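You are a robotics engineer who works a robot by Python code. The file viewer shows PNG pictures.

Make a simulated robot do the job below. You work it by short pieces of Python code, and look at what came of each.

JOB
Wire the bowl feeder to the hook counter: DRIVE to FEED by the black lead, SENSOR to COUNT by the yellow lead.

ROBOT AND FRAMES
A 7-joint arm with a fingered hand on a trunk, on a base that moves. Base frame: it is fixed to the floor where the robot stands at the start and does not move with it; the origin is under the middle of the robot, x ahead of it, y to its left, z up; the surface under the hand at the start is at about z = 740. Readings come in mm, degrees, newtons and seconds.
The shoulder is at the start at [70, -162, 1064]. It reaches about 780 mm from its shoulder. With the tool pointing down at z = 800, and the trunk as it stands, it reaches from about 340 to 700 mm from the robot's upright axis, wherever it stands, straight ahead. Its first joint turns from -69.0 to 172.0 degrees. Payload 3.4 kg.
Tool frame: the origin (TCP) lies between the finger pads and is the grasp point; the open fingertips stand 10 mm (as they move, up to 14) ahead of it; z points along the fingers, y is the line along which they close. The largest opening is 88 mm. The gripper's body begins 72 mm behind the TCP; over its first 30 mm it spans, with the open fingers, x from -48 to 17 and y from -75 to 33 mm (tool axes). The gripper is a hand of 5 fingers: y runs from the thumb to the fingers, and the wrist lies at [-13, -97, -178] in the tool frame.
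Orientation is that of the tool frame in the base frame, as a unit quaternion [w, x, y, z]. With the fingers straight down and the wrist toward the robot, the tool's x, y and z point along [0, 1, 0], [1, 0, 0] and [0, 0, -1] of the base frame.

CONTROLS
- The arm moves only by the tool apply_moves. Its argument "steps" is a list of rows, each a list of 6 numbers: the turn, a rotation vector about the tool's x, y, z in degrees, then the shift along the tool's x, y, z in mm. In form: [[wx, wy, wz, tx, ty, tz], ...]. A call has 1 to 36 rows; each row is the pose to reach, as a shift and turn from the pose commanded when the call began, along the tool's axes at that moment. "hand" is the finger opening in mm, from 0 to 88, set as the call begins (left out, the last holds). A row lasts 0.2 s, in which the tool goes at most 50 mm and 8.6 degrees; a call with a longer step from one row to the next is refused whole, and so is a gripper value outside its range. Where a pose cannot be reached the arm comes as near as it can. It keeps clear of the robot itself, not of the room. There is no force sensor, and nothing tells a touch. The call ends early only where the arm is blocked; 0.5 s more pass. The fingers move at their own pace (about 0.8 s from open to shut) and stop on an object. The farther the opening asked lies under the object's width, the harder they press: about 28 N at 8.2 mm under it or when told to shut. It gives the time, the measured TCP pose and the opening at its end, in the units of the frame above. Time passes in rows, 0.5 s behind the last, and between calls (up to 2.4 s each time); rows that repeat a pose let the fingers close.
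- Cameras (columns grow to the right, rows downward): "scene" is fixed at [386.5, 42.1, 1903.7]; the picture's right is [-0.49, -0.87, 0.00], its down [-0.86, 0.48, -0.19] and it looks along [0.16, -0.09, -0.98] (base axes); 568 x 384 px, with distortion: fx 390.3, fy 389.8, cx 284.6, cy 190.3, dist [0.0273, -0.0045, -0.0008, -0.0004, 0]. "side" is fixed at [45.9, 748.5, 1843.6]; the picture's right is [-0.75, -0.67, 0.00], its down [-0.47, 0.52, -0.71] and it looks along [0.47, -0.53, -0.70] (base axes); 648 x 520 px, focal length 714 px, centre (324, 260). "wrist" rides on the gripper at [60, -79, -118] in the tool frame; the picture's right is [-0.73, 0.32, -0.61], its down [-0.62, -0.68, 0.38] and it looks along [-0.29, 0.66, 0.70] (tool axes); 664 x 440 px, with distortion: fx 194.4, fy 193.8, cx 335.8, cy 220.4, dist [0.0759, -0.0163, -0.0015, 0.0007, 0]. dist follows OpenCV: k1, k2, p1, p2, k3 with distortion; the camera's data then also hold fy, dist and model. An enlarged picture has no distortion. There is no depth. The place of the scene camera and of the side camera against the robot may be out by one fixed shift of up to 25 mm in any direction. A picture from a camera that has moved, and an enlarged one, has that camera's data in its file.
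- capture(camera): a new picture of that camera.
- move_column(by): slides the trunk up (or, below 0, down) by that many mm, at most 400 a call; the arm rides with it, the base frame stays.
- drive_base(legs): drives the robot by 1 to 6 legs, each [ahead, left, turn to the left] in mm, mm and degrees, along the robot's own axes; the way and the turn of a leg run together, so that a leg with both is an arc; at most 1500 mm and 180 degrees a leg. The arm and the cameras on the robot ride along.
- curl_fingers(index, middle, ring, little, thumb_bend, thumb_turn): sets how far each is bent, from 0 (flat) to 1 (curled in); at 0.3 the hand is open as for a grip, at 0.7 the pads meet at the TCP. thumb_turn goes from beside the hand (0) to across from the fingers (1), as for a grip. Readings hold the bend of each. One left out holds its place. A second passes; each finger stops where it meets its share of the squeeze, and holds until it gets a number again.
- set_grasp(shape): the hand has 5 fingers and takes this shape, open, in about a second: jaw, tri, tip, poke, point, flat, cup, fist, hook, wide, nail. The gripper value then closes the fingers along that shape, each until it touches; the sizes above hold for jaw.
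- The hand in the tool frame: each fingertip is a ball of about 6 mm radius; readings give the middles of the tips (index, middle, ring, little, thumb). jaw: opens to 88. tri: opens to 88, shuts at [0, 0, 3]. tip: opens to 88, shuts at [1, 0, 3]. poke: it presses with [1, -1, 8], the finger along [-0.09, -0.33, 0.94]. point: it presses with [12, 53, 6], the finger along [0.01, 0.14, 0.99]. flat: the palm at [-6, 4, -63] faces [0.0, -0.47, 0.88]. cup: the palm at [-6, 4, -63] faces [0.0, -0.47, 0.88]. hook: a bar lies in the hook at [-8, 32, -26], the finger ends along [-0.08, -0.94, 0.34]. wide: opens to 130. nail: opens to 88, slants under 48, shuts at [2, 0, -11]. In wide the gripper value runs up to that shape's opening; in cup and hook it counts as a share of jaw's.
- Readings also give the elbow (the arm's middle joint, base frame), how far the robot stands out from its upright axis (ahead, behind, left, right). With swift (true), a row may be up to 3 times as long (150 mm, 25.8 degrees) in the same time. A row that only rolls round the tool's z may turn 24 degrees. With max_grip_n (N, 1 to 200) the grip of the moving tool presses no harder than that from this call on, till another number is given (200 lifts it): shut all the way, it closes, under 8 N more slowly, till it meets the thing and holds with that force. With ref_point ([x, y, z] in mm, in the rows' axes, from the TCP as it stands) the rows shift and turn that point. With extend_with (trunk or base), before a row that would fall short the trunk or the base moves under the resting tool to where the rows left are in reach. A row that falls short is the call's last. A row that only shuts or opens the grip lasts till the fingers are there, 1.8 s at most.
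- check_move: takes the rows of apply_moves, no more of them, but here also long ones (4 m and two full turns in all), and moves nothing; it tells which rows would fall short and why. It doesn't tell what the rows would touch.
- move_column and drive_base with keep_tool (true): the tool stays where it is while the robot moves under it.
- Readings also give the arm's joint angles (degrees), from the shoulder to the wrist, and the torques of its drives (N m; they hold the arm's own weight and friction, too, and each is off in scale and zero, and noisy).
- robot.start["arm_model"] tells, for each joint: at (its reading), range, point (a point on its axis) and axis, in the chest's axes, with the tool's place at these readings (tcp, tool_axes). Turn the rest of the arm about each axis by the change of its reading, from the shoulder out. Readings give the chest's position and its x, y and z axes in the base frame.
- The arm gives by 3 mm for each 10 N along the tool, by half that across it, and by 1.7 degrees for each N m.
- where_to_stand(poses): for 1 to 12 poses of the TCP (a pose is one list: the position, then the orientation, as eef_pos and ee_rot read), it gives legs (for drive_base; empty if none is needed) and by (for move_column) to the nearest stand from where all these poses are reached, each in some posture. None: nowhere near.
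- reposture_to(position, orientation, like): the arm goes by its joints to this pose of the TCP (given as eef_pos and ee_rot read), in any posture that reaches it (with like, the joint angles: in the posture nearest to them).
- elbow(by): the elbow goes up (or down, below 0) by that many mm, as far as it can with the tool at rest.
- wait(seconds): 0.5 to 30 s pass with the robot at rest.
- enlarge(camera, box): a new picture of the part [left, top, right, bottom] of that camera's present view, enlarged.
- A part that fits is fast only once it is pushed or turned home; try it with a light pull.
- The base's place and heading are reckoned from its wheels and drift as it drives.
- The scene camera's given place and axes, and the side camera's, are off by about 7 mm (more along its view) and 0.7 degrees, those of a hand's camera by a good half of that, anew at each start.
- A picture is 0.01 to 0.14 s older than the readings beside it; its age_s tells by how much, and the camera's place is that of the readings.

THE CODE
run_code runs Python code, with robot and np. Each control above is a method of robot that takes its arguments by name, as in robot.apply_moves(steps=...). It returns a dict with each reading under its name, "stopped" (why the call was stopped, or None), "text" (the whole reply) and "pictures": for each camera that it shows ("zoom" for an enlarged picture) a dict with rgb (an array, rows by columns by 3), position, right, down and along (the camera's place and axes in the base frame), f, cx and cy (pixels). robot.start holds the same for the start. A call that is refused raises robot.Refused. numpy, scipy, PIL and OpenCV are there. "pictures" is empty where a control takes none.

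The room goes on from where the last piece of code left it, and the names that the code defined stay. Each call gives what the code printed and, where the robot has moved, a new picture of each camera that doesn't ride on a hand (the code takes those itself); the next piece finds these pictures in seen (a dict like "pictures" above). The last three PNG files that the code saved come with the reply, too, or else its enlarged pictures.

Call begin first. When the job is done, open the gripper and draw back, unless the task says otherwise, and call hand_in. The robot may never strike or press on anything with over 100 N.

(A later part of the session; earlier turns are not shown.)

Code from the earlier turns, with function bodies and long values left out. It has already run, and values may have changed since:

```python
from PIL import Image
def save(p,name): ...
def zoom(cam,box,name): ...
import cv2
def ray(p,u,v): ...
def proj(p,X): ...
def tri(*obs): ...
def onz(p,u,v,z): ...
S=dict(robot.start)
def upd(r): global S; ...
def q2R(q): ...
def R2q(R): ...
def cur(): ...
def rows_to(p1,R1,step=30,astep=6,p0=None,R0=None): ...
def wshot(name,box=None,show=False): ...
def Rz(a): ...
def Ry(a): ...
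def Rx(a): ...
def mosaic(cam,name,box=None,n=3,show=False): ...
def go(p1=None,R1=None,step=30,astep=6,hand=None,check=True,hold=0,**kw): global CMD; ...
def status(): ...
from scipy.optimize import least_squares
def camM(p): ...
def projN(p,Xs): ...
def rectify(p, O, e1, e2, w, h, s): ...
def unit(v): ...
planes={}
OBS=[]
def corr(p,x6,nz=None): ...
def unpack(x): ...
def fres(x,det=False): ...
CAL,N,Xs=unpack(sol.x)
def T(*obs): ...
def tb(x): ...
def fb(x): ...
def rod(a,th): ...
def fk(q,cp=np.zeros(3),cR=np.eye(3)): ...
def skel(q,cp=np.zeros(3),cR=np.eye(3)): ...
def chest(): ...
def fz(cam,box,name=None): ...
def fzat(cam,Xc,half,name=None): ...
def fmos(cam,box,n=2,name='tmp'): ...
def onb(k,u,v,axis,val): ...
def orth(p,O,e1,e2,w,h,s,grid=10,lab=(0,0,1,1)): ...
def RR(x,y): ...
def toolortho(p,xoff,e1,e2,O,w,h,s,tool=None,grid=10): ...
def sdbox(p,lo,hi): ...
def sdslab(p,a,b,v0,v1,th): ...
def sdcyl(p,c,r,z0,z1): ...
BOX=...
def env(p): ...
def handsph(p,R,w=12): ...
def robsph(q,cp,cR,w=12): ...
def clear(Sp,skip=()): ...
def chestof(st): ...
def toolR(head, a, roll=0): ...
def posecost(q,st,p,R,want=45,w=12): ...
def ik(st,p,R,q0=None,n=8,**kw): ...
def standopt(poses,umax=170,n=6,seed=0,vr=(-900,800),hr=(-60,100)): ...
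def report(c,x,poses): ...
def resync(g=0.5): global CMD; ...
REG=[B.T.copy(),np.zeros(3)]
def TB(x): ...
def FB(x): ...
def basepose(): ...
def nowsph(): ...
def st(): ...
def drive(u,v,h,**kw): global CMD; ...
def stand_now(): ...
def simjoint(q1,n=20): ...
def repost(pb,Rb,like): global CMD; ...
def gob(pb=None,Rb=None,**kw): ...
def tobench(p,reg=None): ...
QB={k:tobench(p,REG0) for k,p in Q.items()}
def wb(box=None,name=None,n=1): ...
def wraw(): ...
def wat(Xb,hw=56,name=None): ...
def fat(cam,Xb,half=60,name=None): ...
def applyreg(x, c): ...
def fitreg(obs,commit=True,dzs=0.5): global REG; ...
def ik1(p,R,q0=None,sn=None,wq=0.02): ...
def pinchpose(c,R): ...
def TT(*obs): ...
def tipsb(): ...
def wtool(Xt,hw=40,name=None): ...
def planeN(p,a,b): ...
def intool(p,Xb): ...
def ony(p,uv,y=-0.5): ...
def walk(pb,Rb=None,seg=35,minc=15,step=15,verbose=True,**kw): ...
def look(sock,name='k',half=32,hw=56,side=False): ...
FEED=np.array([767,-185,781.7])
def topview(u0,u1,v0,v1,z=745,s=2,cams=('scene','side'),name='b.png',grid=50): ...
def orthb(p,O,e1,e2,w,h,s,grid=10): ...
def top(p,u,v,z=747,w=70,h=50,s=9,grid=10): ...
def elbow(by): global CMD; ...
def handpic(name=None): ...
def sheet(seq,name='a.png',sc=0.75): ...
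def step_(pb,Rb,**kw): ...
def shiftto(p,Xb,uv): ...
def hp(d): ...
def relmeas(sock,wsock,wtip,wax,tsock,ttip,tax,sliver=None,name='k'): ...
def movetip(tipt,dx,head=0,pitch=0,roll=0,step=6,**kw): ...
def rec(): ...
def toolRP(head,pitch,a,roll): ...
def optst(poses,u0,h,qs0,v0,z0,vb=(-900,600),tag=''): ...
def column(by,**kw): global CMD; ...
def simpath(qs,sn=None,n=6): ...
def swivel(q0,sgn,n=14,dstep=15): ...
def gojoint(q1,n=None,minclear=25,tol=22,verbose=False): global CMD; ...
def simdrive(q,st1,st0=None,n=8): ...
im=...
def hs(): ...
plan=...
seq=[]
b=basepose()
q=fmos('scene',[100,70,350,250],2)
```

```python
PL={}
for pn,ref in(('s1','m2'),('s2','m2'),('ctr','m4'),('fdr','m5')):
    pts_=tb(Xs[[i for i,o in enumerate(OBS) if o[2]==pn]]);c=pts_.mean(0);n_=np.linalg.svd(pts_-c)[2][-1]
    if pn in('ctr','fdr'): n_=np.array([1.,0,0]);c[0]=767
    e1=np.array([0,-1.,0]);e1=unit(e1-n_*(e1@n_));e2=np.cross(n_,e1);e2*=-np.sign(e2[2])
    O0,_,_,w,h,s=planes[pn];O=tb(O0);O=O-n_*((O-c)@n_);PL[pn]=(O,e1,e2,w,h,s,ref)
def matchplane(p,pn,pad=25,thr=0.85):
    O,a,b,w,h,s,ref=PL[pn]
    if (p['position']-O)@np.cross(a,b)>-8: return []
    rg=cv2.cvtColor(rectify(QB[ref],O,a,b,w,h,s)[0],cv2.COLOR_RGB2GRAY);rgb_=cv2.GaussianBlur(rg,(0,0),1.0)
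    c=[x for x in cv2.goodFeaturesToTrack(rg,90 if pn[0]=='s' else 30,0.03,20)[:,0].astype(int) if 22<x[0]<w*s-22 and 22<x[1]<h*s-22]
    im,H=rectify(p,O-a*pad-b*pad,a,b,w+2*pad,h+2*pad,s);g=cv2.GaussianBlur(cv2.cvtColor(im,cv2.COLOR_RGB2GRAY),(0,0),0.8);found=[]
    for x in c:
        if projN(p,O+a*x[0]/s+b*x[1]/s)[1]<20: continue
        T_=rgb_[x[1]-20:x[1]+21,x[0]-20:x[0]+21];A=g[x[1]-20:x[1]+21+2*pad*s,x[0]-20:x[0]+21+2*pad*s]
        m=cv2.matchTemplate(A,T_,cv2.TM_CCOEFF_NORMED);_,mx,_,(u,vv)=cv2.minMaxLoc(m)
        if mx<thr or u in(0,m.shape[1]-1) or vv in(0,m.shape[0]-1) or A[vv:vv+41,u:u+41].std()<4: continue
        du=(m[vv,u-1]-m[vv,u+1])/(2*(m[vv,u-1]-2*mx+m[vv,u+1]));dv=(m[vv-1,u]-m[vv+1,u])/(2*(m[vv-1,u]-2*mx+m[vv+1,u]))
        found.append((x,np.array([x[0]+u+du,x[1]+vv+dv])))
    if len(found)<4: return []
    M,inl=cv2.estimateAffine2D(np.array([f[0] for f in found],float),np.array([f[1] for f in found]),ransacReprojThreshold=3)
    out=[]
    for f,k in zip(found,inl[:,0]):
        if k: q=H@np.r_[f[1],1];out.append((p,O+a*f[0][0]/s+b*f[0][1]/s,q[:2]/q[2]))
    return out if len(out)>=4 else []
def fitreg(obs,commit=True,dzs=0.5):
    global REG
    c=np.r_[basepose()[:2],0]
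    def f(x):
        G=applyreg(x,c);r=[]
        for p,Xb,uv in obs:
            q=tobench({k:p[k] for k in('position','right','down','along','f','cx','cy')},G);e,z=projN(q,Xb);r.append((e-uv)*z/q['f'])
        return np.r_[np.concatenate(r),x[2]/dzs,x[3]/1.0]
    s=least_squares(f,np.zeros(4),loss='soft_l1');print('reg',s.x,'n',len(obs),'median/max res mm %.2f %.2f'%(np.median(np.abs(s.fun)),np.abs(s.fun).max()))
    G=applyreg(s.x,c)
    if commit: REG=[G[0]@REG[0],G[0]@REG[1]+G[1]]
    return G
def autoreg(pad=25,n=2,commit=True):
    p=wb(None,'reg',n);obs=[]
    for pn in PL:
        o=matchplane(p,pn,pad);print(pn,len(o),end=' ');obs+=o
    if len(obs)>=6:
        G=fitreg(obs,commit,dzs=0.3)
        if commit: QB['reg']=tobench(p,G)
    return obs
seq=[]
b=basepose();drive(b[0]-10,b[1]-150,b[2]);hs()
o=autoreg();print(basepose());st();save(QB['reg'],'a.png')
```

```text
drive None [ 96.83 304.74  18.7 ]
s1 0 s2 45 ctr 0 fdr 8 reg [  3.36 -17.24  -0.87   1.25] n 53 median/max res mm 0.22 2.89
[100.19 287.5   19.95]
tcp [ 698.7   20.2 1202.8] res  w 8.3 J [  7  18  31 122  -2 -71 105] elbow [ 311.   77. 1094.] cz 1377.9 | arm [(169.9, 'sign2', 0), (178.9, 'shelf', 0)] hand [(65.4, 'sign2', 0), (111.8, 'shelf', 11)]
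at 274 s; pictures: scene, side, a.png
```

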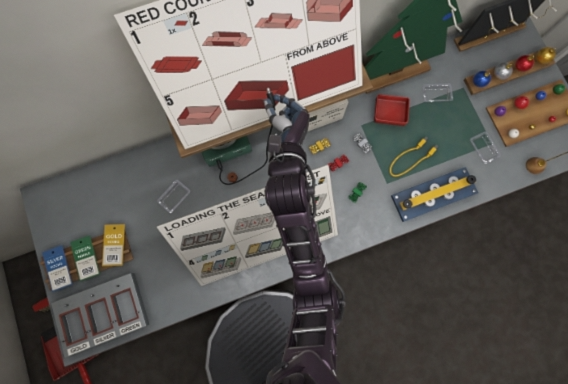

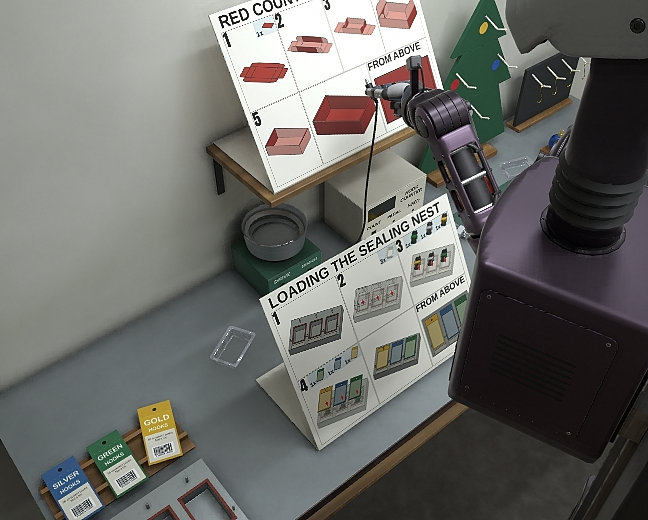

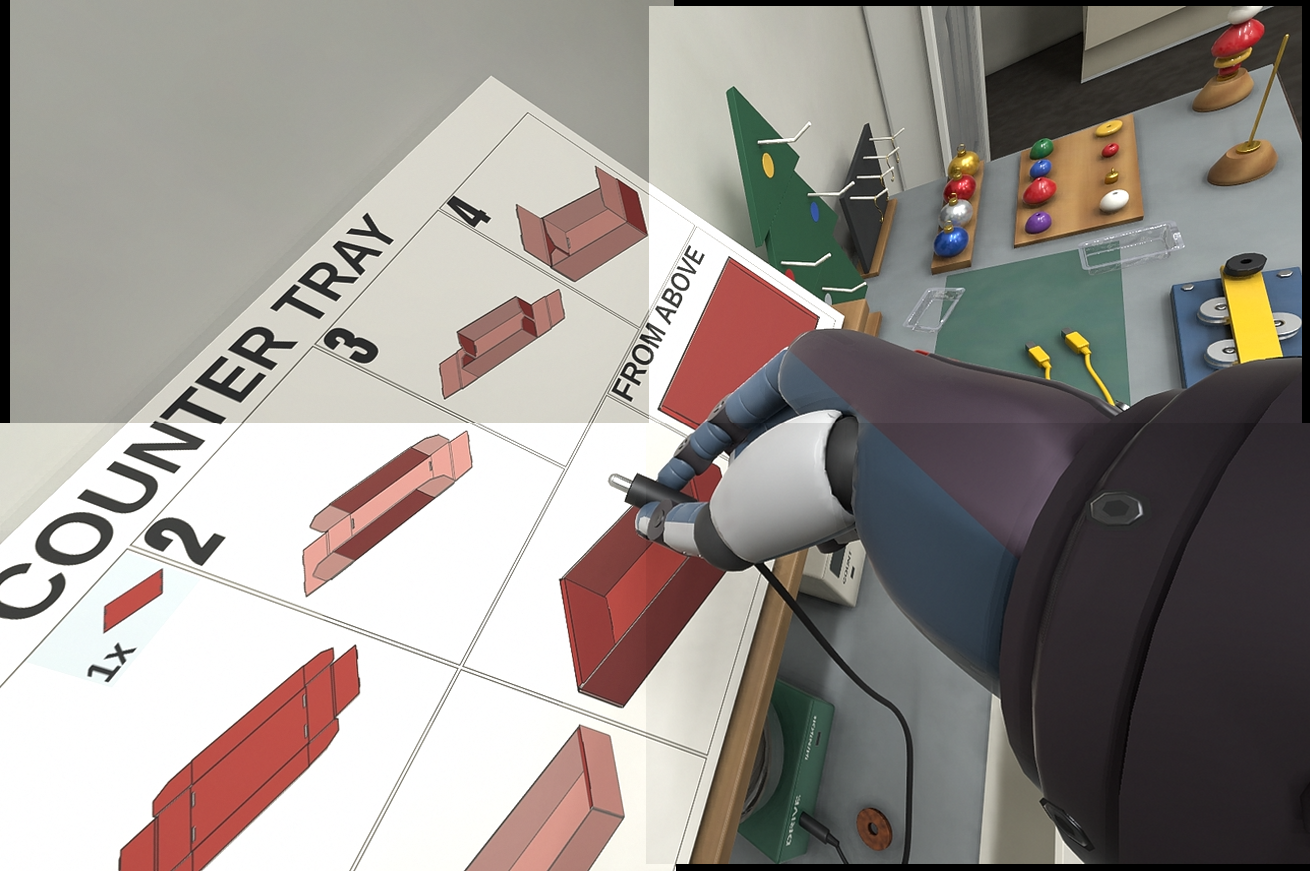

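```python
def taild():
    p,R=cur();t=TB(p+R@np.array([-21,-1,-8.]));print('   tail-to-tail %.0f'%np.linalg.norm(t-[731,184,781.5]))
seq=[]
walk([668,5,1180],toolRP(0,38,29,30),seg=70,step=20);column(-50);taild()
b=basepose();drive(b[0],b[1]-90,b[2]);st();taild();hs()
walk([655,-95,1095],toolRP(0,33,29,38),seg=70,step=20);column(-35);taild()
b=basepose();drive(b[0],b[1]-70,b[2]);st();taild();hs()
sheet(seq)
```

```text
tcp [ 667.4    4.8 1178.7] res [-0.6 -0.1 -1.3 -0.3 -0.3 -0.2] w 8.2 J [  0  20  41 124  17 -73 102] elbow [ 279.   52. 1095.] cz 1378.8 | arm [(187.2, 'sign', 0), (189.3, 'sign2', 0)] hand [(79.9, 'sign2', 0), (102.8, 'shelf', 0)]
tcp [ 668.2    5.3 1128.8] res [-0.6 -0.1 -1.3 -0.3 -0.3 -0.2] w 8.2 J [  0  20  40 124  17 -73 103] elbow [ 279.   49. 1045.] cz 1328.4 | arm [(139.3, 'sign', 0), (160.5, 'shelf', 0)] hand [(55.1, 'sign2', 0), (57.8, 'shelf', 0)]
   tail-to-tail 384
drive None [ 98.13 200.65  20.05]
tcp [ 667.7  -85.  1129. ] res  w 8.4 J [  0  20  40 124  17 -73 103] elbow [ 278.  -42. 1045.] cz 1328.3 | arm [(140.1, 'sign', 0), (161.2, 'shelf', 0)] hand [(55.7, 'sign2', 0), (58.2, 'shelf', 0)]
   tail-to-tail 433
tcp [ 655.3  -95.1 1094.9] res [ 0.3 -0.1 -0.1  0.  -0.3 -0. ] w 8.4 J [ -8  25  43 119  32 -70 104] elbow [ 252.  -78. 1057.] cz 1328.8 | arm [(124.3, 'sign', 0), (155.6, 'shelf', 0)] hand [(44.9, 'shelf', 0), (50.3, 'sign2', 0)]
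tcp [ 655.7  -95.  1061.2] res [ 0.3 -0.1 -0.1  0.  -0.3 -0. ] w 8.4 J [ -9  26  42 118  32 -70 105] elbow [ 251.  -80. 1025.] cz 1294.9 | arm [(93.5, 'sign', 0), (143.0, 'shelf', 0)] hand [(40.8, 'shelf', 0), (49.7, 'sign', 16)]
   tail-to-tail 395
drive None [ 99.98 130.36  19.75]
tcp [ 656.4 -162.9 1060.2] res  w 8.4 J [ -9  26  42 119  32 -70 105] elbow [ 251. -148. 1025.] cz 1295.4 | arm [(128.0, 'sign', 0), (143.0, 'shelf', 0)] hand [(40.8, 'shelf', 0), (51.6, 'sign2', 0)]
   tail-to-tail 444
at 282 s; pictures: scene, side, a.png
```

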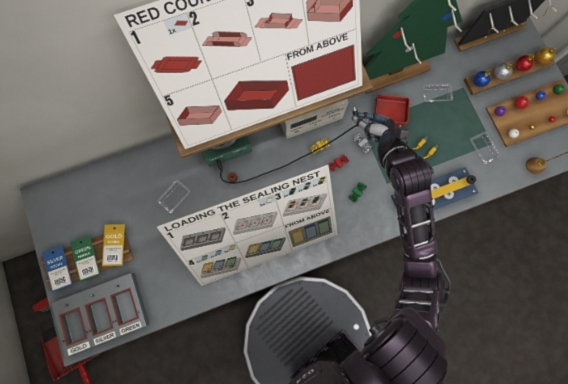

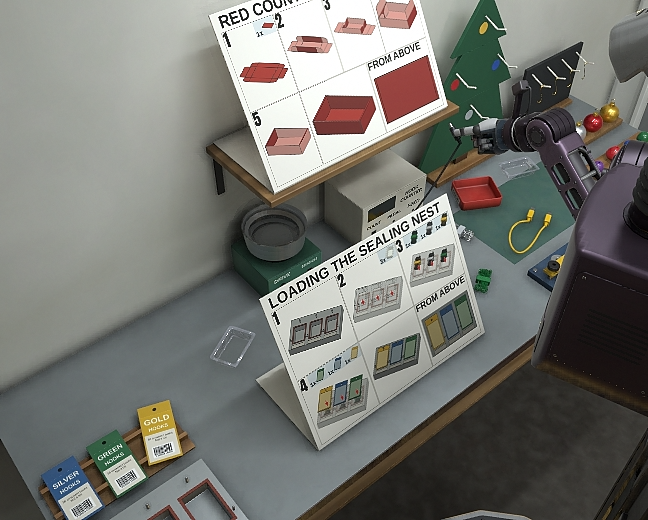

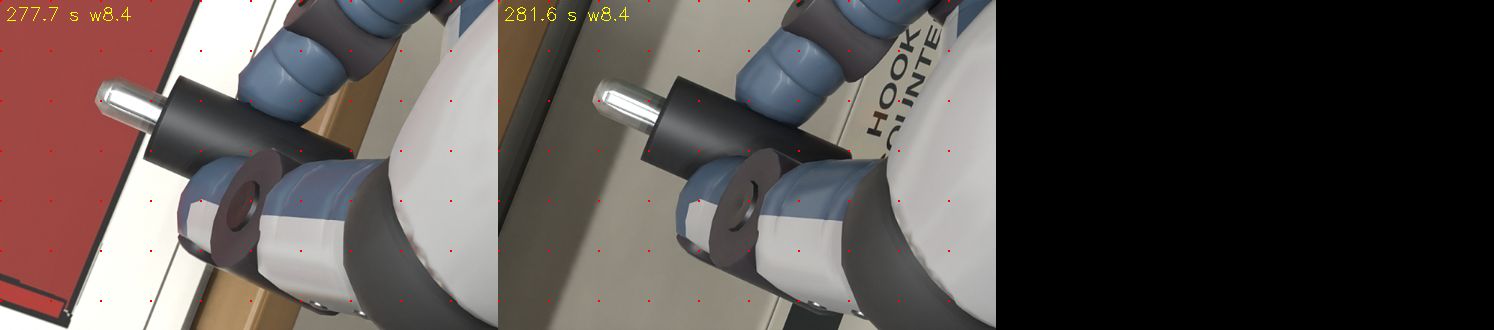

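```python
seq=[]
column(-60);walk([665,-185,950],toolRP(0,20,29,48),seg=70,step=20);taild();hs()
column(-50);walk([690,-192,850],toolRP(0,6,29,56),seg=60,step=20);taild();hs()
o=autoreg(pad=15);print(basepose());st();sheet(seq)
topview(540,800,-300,250,s=2,cams=('scene',))
```

```text
tcp [ 654.6 -163.5 1000. ] res  w 8.3 J [ -9  25  42 118  32 -69 105] elbow [ 251. -149.  963.] cz 1234.4 | arm [(95.6, 'sign', 0), (136.6, 'shelf', 0)] hand [(68.1, 'shelf', 17), (86.2, 'sign', 18)]
tcp [ 666.7 -185.2  950.1] res [ 1.7 -0.4  0.1 -0.  -0.2 -0.1] w 8.3 J [-13  40  38 102  50 -68 108] elbow [ 264. -208. 1007.] cz 1233.6 | arm [(86.0, 'shelf', 2), (95.8, 'sign2', 2)] hand [(93.1, 'shelf', 19), (112.0, 'sign2', 19)]
   tail-to-tail 408
tcp [ 664.7 -185.6  901.7] res [ 1.7 -0.4  0.1 -0.  -0.2 -0.1] w 8.3 J [-13  39  38 101  50 -67 107] elbow [ 261. -208.  960.] cz 1188.2 | arm [(84.6, 'shelf', 2), (98.4, 'sign2', 2)] hand [(94.6, 'counter', 0), (126.0, 'silver', 8)]
tcp [ 690.5 -194.1  849.9] res [ 0.2 -2.1 -0.1  0.3 -0.  -0.1] w 8.5 J [ -4  51  22  79  65 -68 105] elbow [ 315. -228.  996.] cz 1184.6 | arm [(55.1, 'shelf', 2), (85.9, 'sign2', 2)] hand [(68.5, 'counter', 0), (78.1, 'silver', 5)]
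   tail-to-tail 386
s1 0 s2 0 ctr 29 fdr 0 reg [2.41 1.77 0.21 0.05] n 29 median/max res mm 0.19 0.70
[102.41 132.03  19.8 ]
tcp [ 693.2 -191.8  850.1] res [ 0.2 -2.1 -0.1  0.3 -0.  -0.1] w 8.5 J [ -4  51  22  79  65 -68 105] elbow [ 318. -226.  996.] cz 1184.6 | arm [(52.5, 'shelf', 2), (83.3, 'sign2', 2)] hand [(65.8, 'counter', 0), (78.3, 'silver', 5)]
at 288 s; pictures: scene, side, a.png, b.png
```

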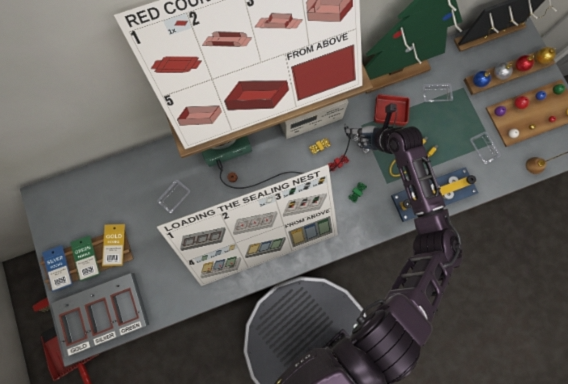

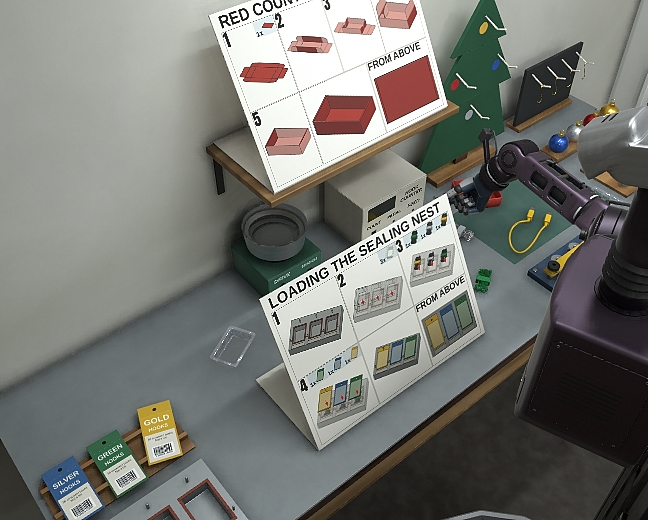

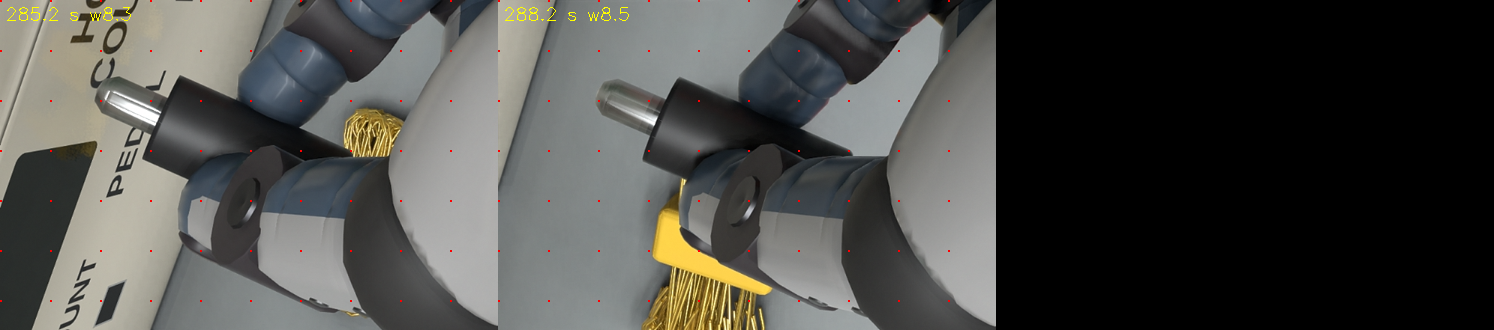

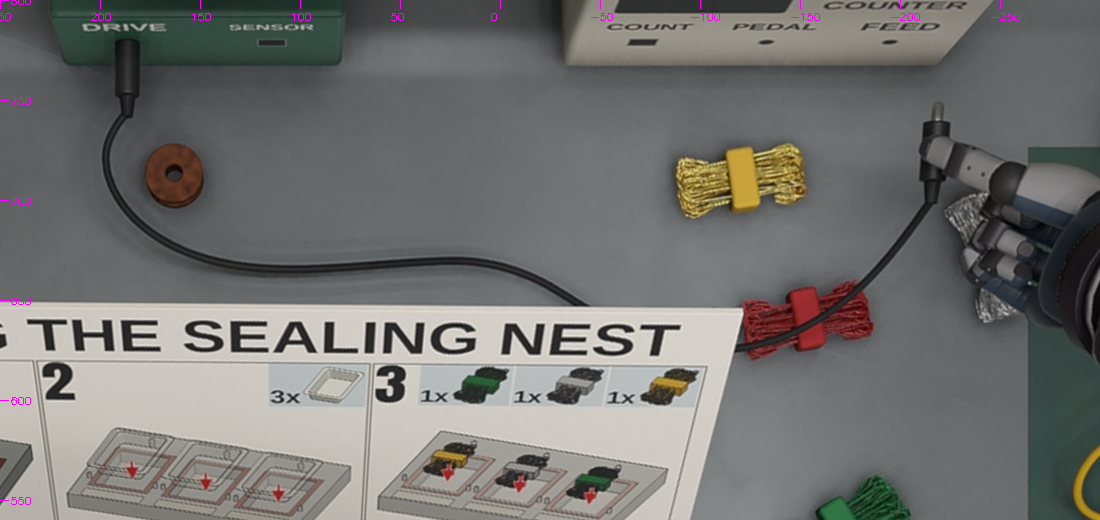

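```python
walk([722,-187,825],toolR(0,29,60),seg=60,step=15);walk([724,-187,785],seg=60,step=10)
look(FEED,half=24,hw=50)
```

```text
tcp [ 722.6 -188.2  824.3] res [ 0.4 -1.3 -0.7 -0.2  0.1 -0.1] w 9.6 J [ 13  52   8  60  70 -69 100] elbow [ 369. -208. 1010.] cz 1184.6 | arm [(59.0, 'tree', 2), (67.8, 'shelf', 4)] hand [(38.3, 'counter', 17), (52.0, 'silver', 5)]
tcp [ 723.8 -187.2  782. ] res [-0.2 -0.2 -3.   0.   0.1 -0. ] w 9.8 J [ 17  49   6  50  68 -65  92] elbow [ 381. -189.  999.] cz 1184.6 | arm [(57.1, 'tree', 2), (69.6, 'counter', 2)] hand [(11.9, 'silver', 5), (24.9, 'table', 5)]
(441, 664, 3) socket px [165.19 167.01]
(383, 568, 3) socket px [280.09 165.35]
at 291 s; pictures: scene, side, a.png
```

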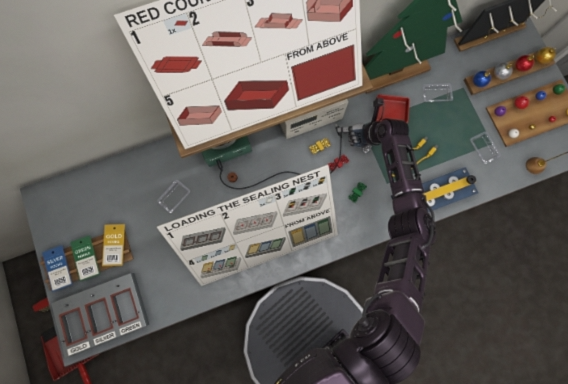

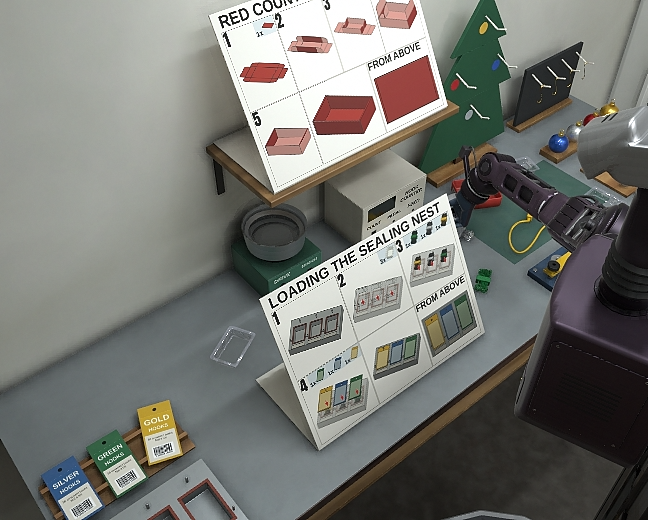

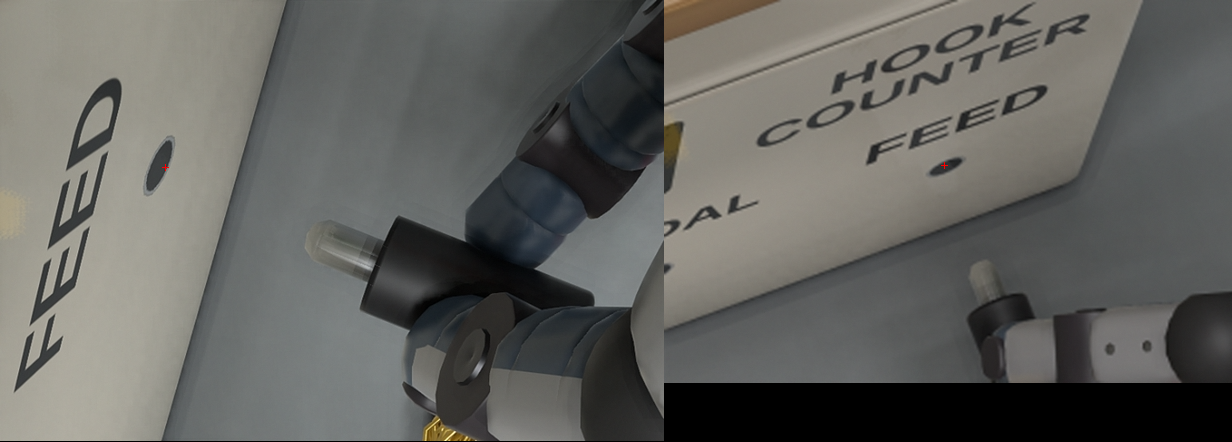

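```python
def crops(b1,b2,f=4,name='k'):
    o=[]
    for k,b in((name,b1),(name+'t',b2)):
        im=cv2.resize(QB[k]['rgb'][b[1]:b[1]+140,b[0]:b[0]+170],None,fx=f,fy=f,interpolation=cv2.INTER_CUBIC);im=(255*(im/255.)**0.65).astype(np.uint8);o.append(cv2.copyMakeBorder(im,0,140*f-im.shape[0],0,0,0))
    Image.fromarray(np.hstack(o)).save('a.png')
e,d=relmeas(FEED,(159.5,165.5),(306,236),(379,263.5),(281.5,166.5),(315,261),(334,308),0)
crops((290,200),(260,240))
```

```text
tip-socket [-19.98   1.36   0.36] err [0.05 0.05] cam shift [-0.66  0.02 -0.22]
axis head,pitch (2 views) [-0.5  2.9]
axis (wrist only) [-2.2  6.2]
tip in tool [19.43 -2.06 14.13]
at 291 s; pictures: a.png
```

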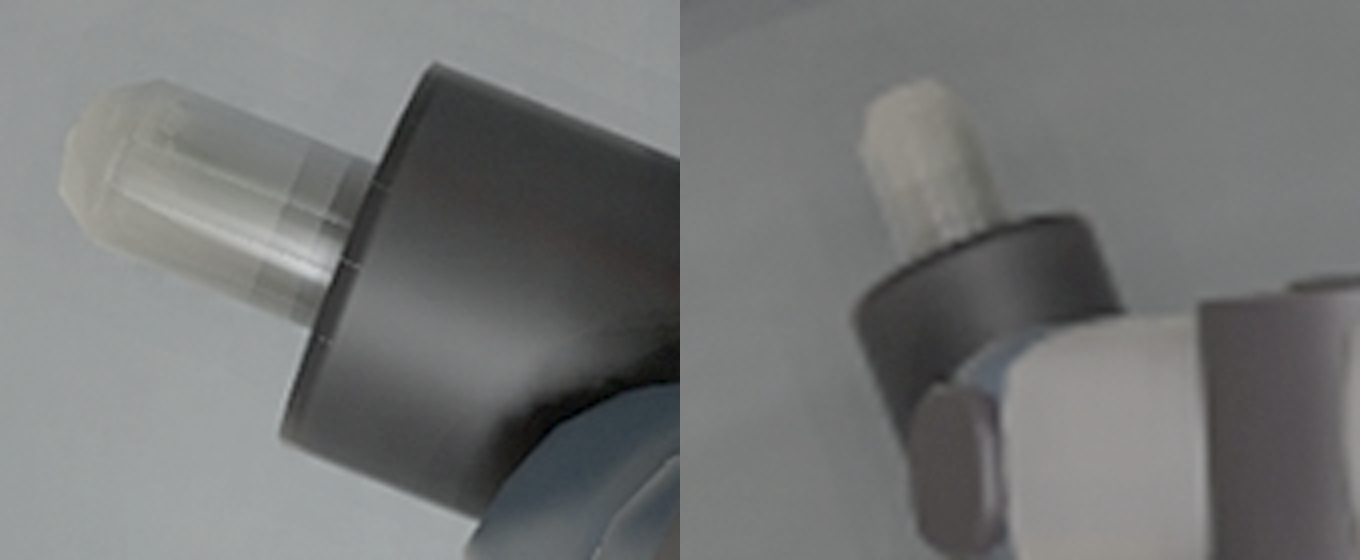

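```python
TIP=np.array([19.4,-2,14.1])
movetip(TIP,[16,-1.36,-0.36],0.5,-3);st();look(FEED,half=24,hw=36)
```

```text
tcp [ 739.5 -187.7  785.6] res [-0.4  1.   0.6 -0.   0.2  0.1] w 9.8 J [ 29  48   1  36  66 -68  87] elbow [ 416. -173. 1018.] cz 1184.6 | arm [(33.5, 'tree', 2), (60.1, 'counter', 0)] hand [(16.2, 'silver', 5), (19.9, 'counter', 17)]
(441, 664, 3) socket px [269.86 201.55]
(383, 568, 3) socket px [280.09 165.35]
at 292 s; pictures: scene, side, a.png
```

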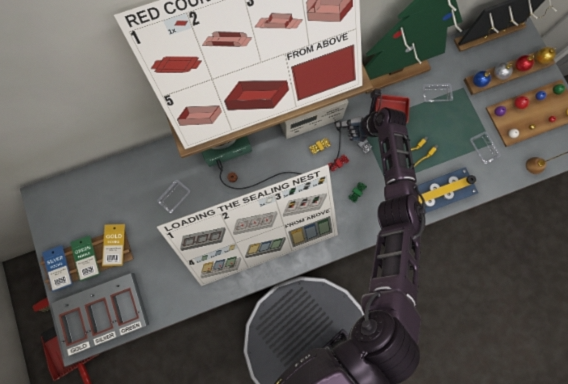

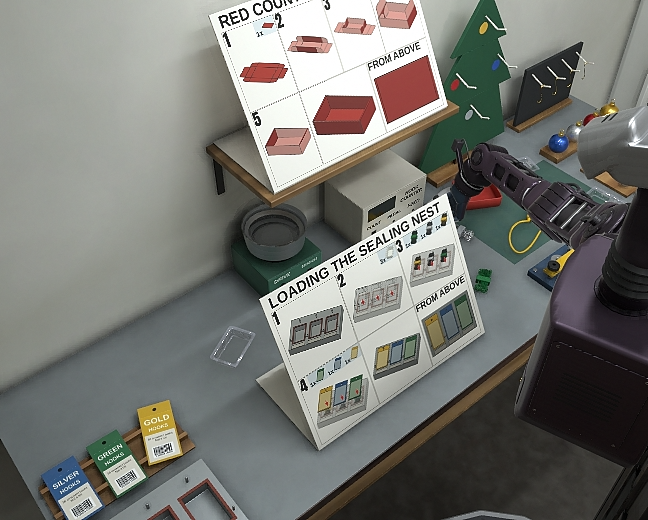

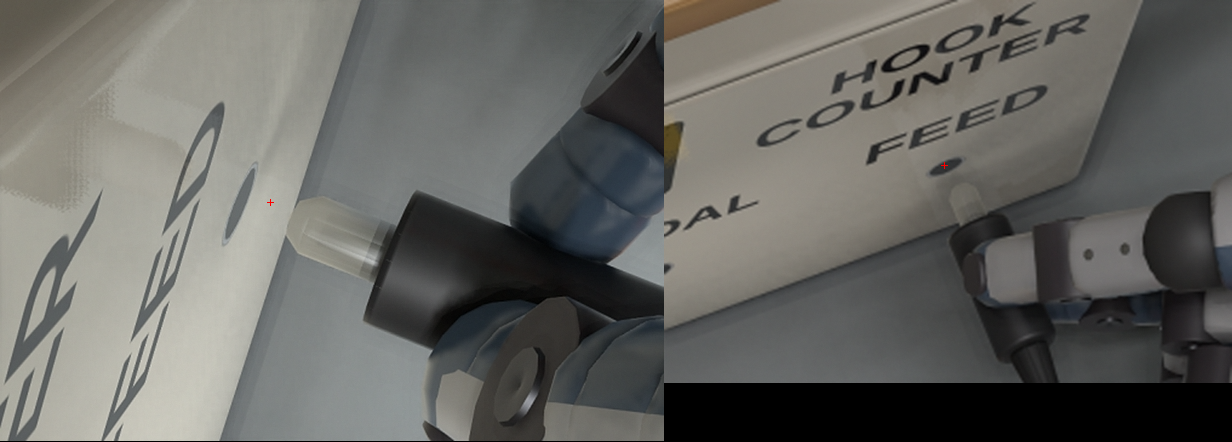

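```python
e,d=relmeas(FEED,(239.5,203.5),(288,218),(390,256.5),(281.5,166.5),(294,183),(364,345),-3)
column(-30,keep_tool=True)
movetip(TIP,[0,-e[1],-e[2]],check=False);st();look(FEED,half=24,hw=36)
```

```text
tip-socket [-4.4  -0.76  0.88] err [0.17 0.17] cam shift [-2.37 -0.79 -0.83]
axis head,pitch (2 views) [ 0.1 -0.1]
axis (wrist only) [-0.3  0.5]
tip in tool [21.15 -0.58 14.64]
tcp [ 738.7 -188.9  785.1] res [-0.4  1.   0.6 -0.   0.2  0.1] w 9.8 J [ 25  51   2  46  66 -72  94] elbow [ 405. -187.  991.] cz 1155.1 | arm [(33.8, 'tree', 2), (60.2, 'counter', 0)] hand [(16.3, 'silver', 5), (20.2, 'counter', 17)]
tcp [ 739.6 -188.6  784.7] res [ 0.3 -0.6  0.5 -0.   0.1  0. ] w 8.5 J [ 25  51   2  46  66 -72  94] elbow [ 406. -186.  991.] cz 1155.0 | arm [(33.5, 'tree', 2), (59.1, 'counter', 0)] hand [(15.8, 'silver', 5), (19.5, 'counter', 17)]
(441, 664, 3) socket px [268.41 214.53]
(383, 568, 3) socket px [280.09 165.35]
at 295 s; pictures: scene, side, a.png
```

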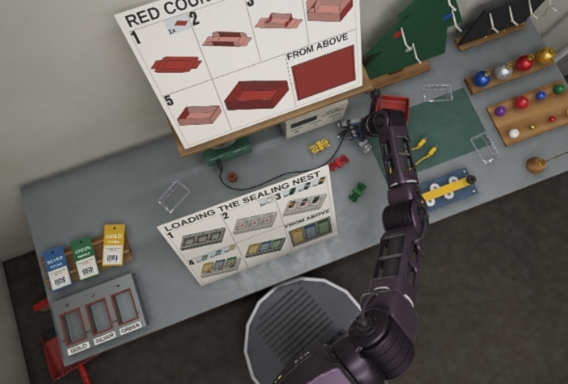

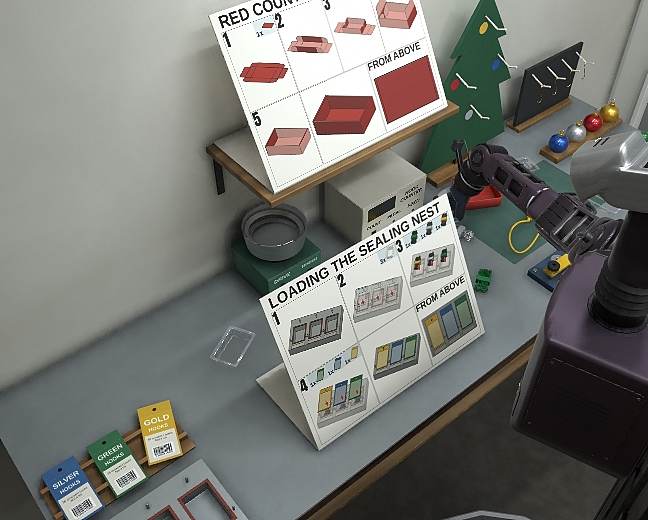

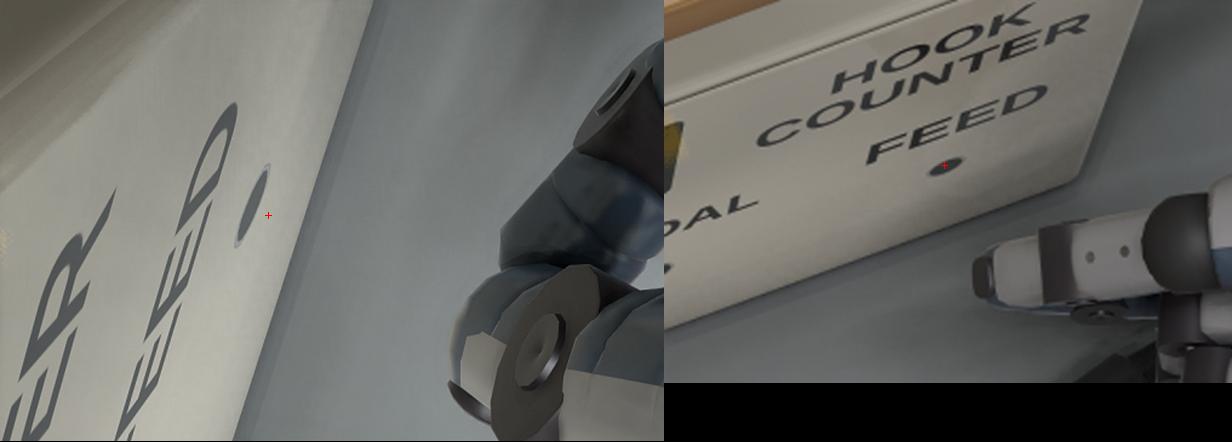

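```python
upd(robot.wait(seconds=1));print(S['gripper_width'],S['fingertips'])
q=fat('scene',[700,-200,760],90);p=wb([260,150,440,330],None,2)
Image.fromarray(q['rgb']).save('b.png');save(p,'a.png')
```

```text
0.0 [[2.1, 3.0, 3.4], [-7.2, -3.3, -44.5], [-20.8, -5.7, -50.9], [-30.0, -7.2, -56.2], [-2.0, -2.5, 1.7]]
at 296 s; pictures: scene, side, b.png, a.png
```

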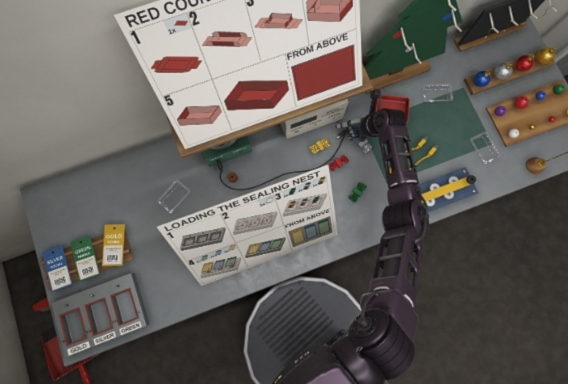

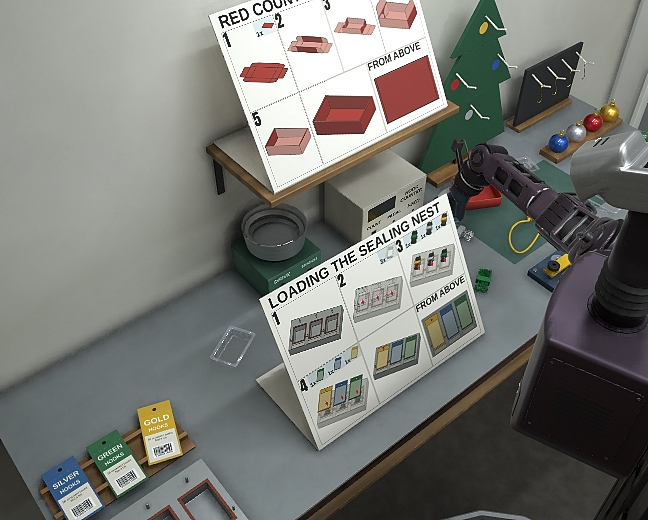

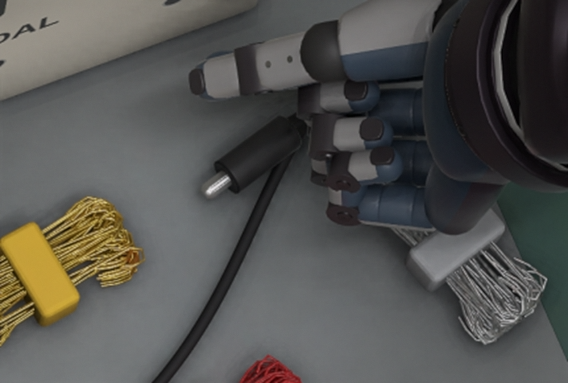

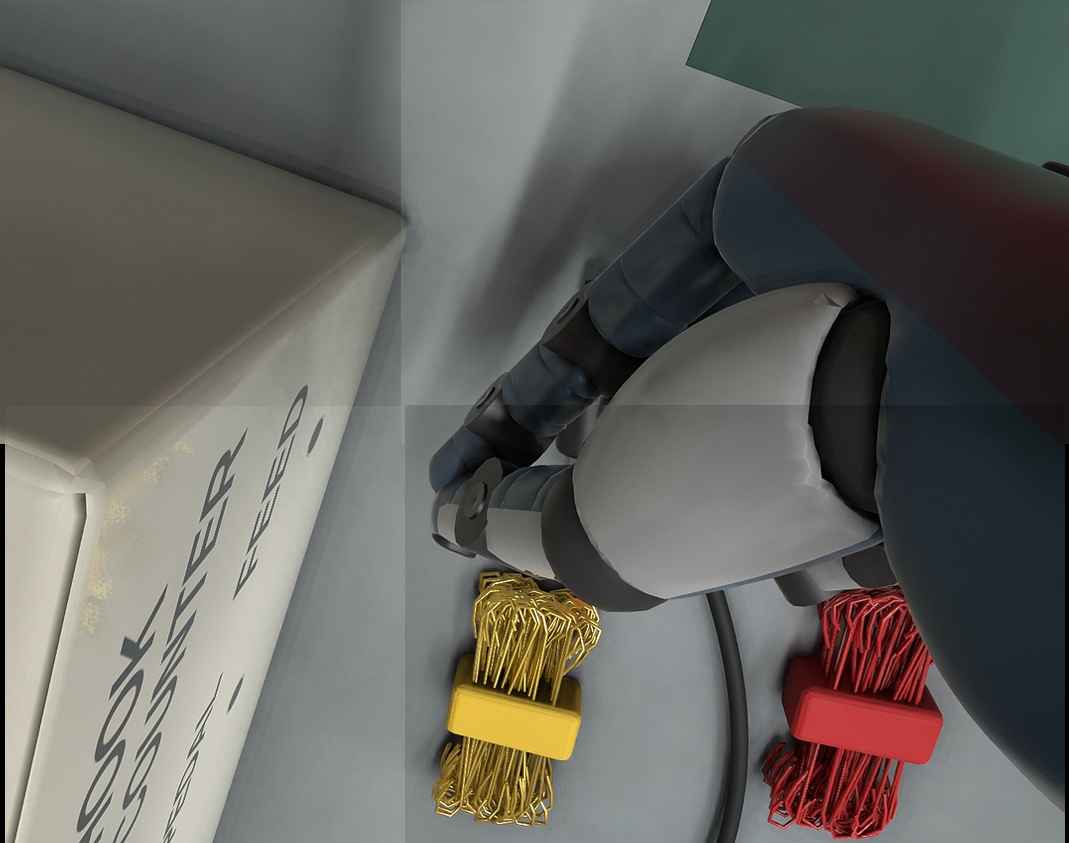

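```python
walk([725,-215,830],seg=60,step=12,hand=26);walk([660,-300,900],toolR(20,25,50),seg=80)
topview(590,790,-290,-30,z=747,s=3.5,cams=('scene',),grid=20)
p=wat([705,-180,750],60,'b1');save(p,'a.png')
```

```text
tcp [ 724.2 -215.5  830.3] res [-0.8 -0.3  0.3 -0.1  0.1 -0.1] w 25.8 J [ 19  61  -3  54  80 -72  99] elbow [ 384. -227. 1022.] cz 1154.6 | arm [(42.6, 'tree', 2), (67.5, 'shelf', 5)] hand [(33.9, 'counter', 17), (54.6, 'silver', 0)]
tcp [ 659.5 -299.4  901.2] res [-0.4  0.6  1.2 -0.1  0.  -0.1] w 25.8 J [ 12  81 -14  49 106 -74  65] elbow [ 359. -274. 1111.] cz 1157.9 | arm [(90.8, 'tree', 2), (102.6, 'shelf', 2)] hand [(109.7, 'tray', 0), (118.2, 'tree', 4)]
at 300 s; pictures: scene, side, b.png, a.png
```

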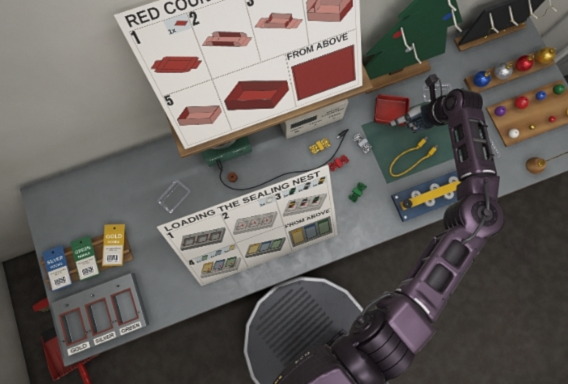

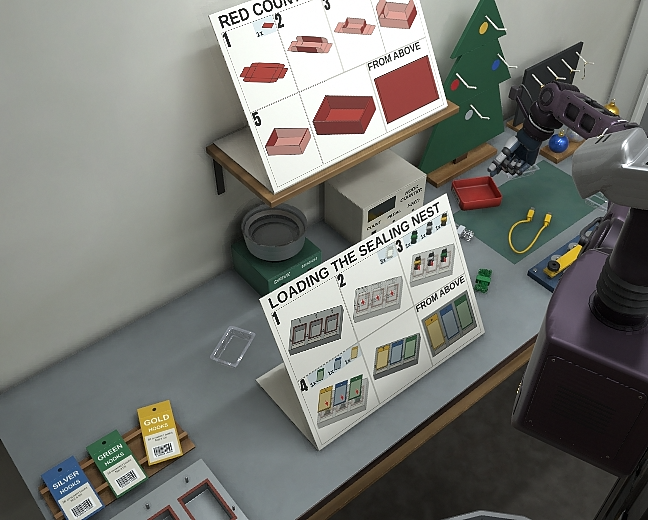

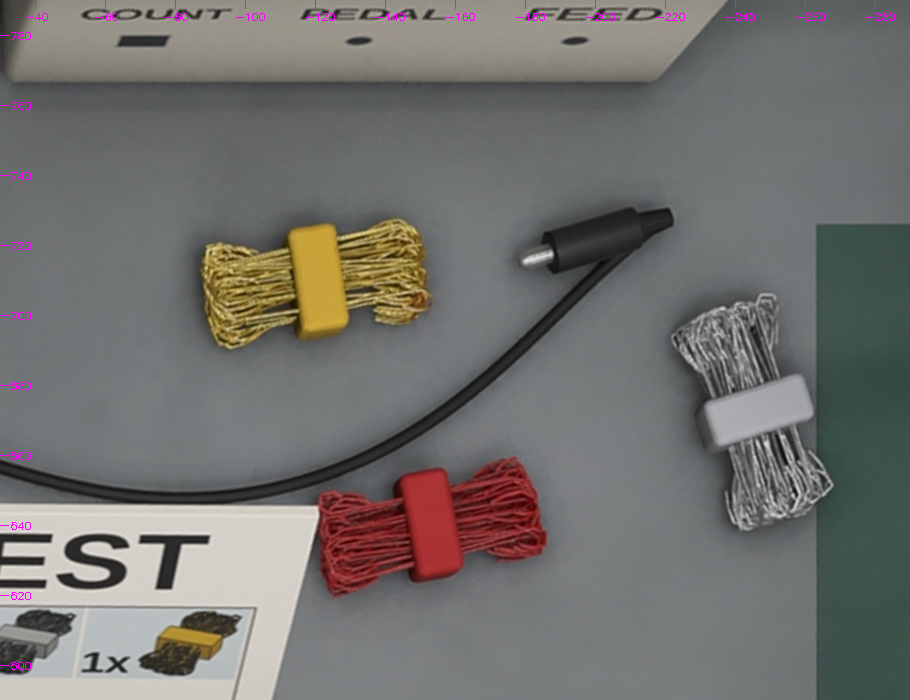

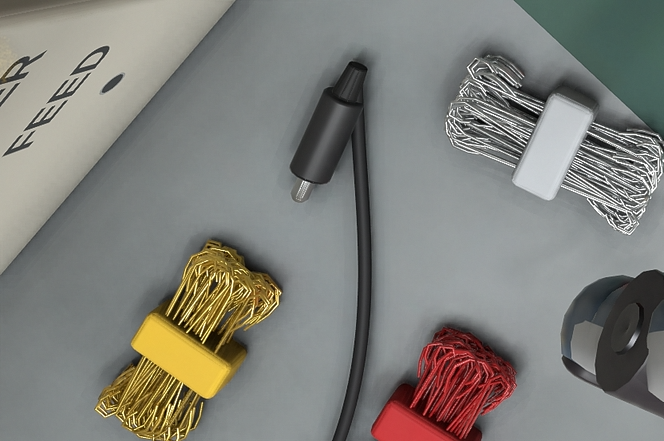

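```python
ts=QB['topscene']
def spx(u,v,z=747): return projN(ts,[u,v,z])[0]
print(TT(('b1',299,201),(ts,*spx(714.7,-178.5))),TT(('b1',358,67),(ts,*spx(728.3,-222))))
print('cable',TT(('b1',364,250),(ts,*spx(686,-172))),onz(QB['b1'],361,150,743),onz(QB['b1'],363,200,743),onz(QB['b1'],364,260,743))
for h in(62,22,70): print(h,ik1(np.array([721,-199,751.]),toolR(h,25,0),q0=np.array([40,50,-30,50,30,-65,90.]))[1])
```

```text
(array([ 715.19, -178.27,  747.55]), array([0.58, 0.58])) (array([ 728.16, -221.27,  749.35]), array([0.48, 0.48]))
cable (array([ 690.92, -174.53,  734.93]), array([1.83, 1.83])) [ 712.89 -200.54  743.  ] [ 702.57 -189.55  743.  ] [ 690.33 -175.87  743.  ]
62 q [ 16  69 -43  67  59 -18  64] err 0.0 elbow [ 370. -242. 1042.] wrist [ 595. -230.  907.] arm [(62.0, 'silver', 0), (70.0, 'red', 0)] hand [(0.8, 'table', 17), (6.7, 'silver', 11)]
22 q [ 11  57 -24  78  15 -59 117] err 0.0 elbow [ 365. -212.  988.] wrist [ 604. -142.  907.] arm [(44.5, 'sign', 5), (58.4, 'counter', 2)] hand [(0.8, 'table', 0), (4.6, 'silver', 8)]
70 q [  6  57  -9  61  74 -32  20] err 0.0 elbow [ 353. -221.  991.] wrist [ 600. -247.  907.] arm [(62.0, 'silver', 0), (74.5, 'red', 0)] hand [(0.8, 'table', 0), (6.8, 'silver', 15)]
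at 300 s; pictures: none, as the robot has not moved
```

```python
print(TT(('b1',553,144),(ts,*spx(673.5,-246))),'silver end',TT(('b1',495,62),(ts,*spx(703,-248))),'gold',TT(('b1',183,354),(ts,*spx(710.5,-121.5))))
for k in('gold','red','silver','green'): BOX[k][1][2]=758
cg=np.array([721.6,-199.5,747.5]);Rg=toolR(62,14,0)
walk([680,-230,880],toolR(45,18,20),seg=80);walk(pinchpose(cg+[0,0,45],Rg),Rg,seg=60,hand=31)
walk(pinchpose(cg+[0,0,18],Rg),Rg);print(tipsb()[[0,4]])
p=wat(cg,70,'b2');im=p['rgb'].copy()
for x in([715.2,-178.3,747.5],[728.2,-221.3,749],*(tipsb()[[0,4]]-[0,0,18])):
    c,_=projN(p,x);cv2.circle(im,tuple(int(v) for v in c),3,(255,0,0),1)
Image.fromarray(im).save('a.png')
```

```text
(array([ 672.99, -244.53,  751.19]), array([0.49, 0.49])) silver end (array([ 702.2 , -248.42,  746.45]), array([1.01, 1.01])) gold (array([ 709.7 , -120.36,  752.23]), array([0.57, 0.57]))
tcp [ 666.7 -277.4  892.1] res [ 0.  -0.9 -1.4 -0.1 -0.1  0.2] w 25.8 J [  3  86 -14  62 104 -63  65] elbow [ 352. -280. 1130.] cz 1157.4 | arm [(51.0, 'shelf', 2), (79.3, 'sign2', 2)] hand [(102.5, 'tree', 4), (104.7, 'tray', 0)]
Traceback (most recent call last):
  File "code87", line 5, in <module>
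    walk([680,-230,880],toolR(45,18,20),seg=80);walk(pinchpose(cg+[0,0,45],Rg),Rg,seg=60,hand=31)
    ~~~~^^^^^^^^^^^^^^^^^^^^^^^^^^^^^^^^^^^^^^^
  File "code36", line 12, in walk
    if c[0]<minc: st();raise RuntimeError('next step too near %s'%(c,))
                       ^^^^^^^^^^^^^^^^^^^^^^^^^^^^^^^^^^^^^^^^^^^^^^^^
RuntimeError: next step too near (11.7, 'shelf', 2)
at 302 s; pictures: scene, side
```

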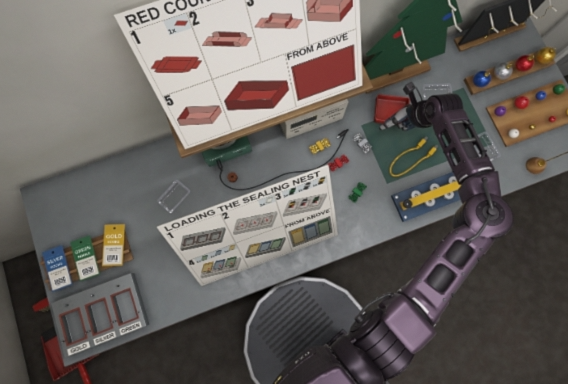

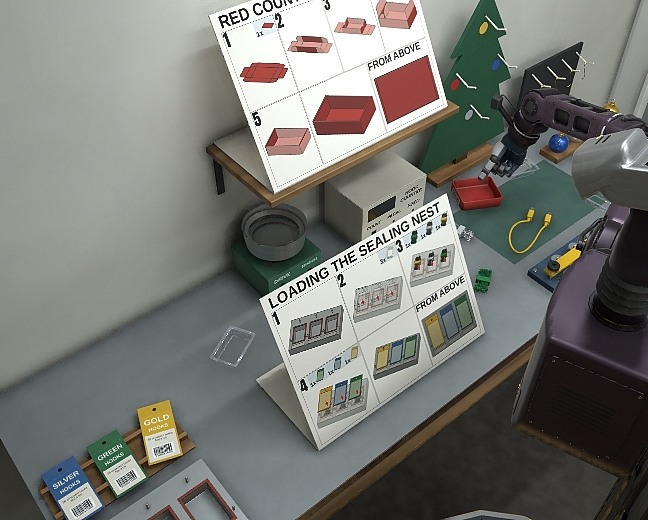

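```python
for k in('gold','red','silver','green'): BOX[k][1][2]=753
walk([675,-260,830],toolR(42,20,25),seg=60);walk(pinchpose(cg+[-10,-10,50],Rg),Rg,seg=60,hand=31)
walk(pinchpose(cg+[0,0,18],Rg),Rg);print(tipsb()[[0,4]])
def showpts(p,xs,name='a.png'):
    im=p['rgb'].copy()
    for x in xs:
        c,_=projN(p,x);cv2.circle(im,tuple(int(round(v)) for v in c),3,(255,0,0),1)
    if name: Image.fromarray(im).save(name)
    return im
p=wat(cg,70,'b2');showpts(p,[[715.2,-178.3,747.5],[728.2,-221.3,749],*(tipsb()[[0,4]]-[0,0,18])]);
```

```text
tcp [ 674.5 -259.1  828.7] res [-0.3  1.  -1.3  0.2 -0.1 -0.1] w 25.8 J [  6  79 -19  68  85 -53  60] elbow [ 355. -272. 1092.] cz 1157.4 | arm [(53.3, 'shelf', 2), (79.4, 'sign2', 2)] hand [(52.6, 'tray', 0), (59.1, 'silver', 0)]
tcp [ 711.6 -209.3  802.2] res [ 0.2  1.7  2.2  0.2 -0.1  0.2] w 30.7 J [  6  73 -24  81  47 -39  67] elbow [ 355. -263. 1061.] cz 1157.5 | arm [(80.1, 'sign', 4), (92.9, 'shelf', 5)] hand [(25.4, 'counter', 2), (43.3, 'silver', 0)]
tcp [ 721.3 -201.1  767.4] res [-0.4 -0.1 -0.6 -0.1  0.2  0.1] w 30.7 J [ 12  66 -26  74  44 -39  63] elbow [ 364. -242. 1027.] cz 1157.4 | arm [(78.6, 'counter', 0), (91.1, 'sign', 4)] hand [(14.2, 'counter', 2), (17.1, 'table', 17)]
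[[ 739.67 -209.96  764.82]
 [ 702.61 -189.99  765.48]]
at 308 s; pictures: scene, side, a.png
```

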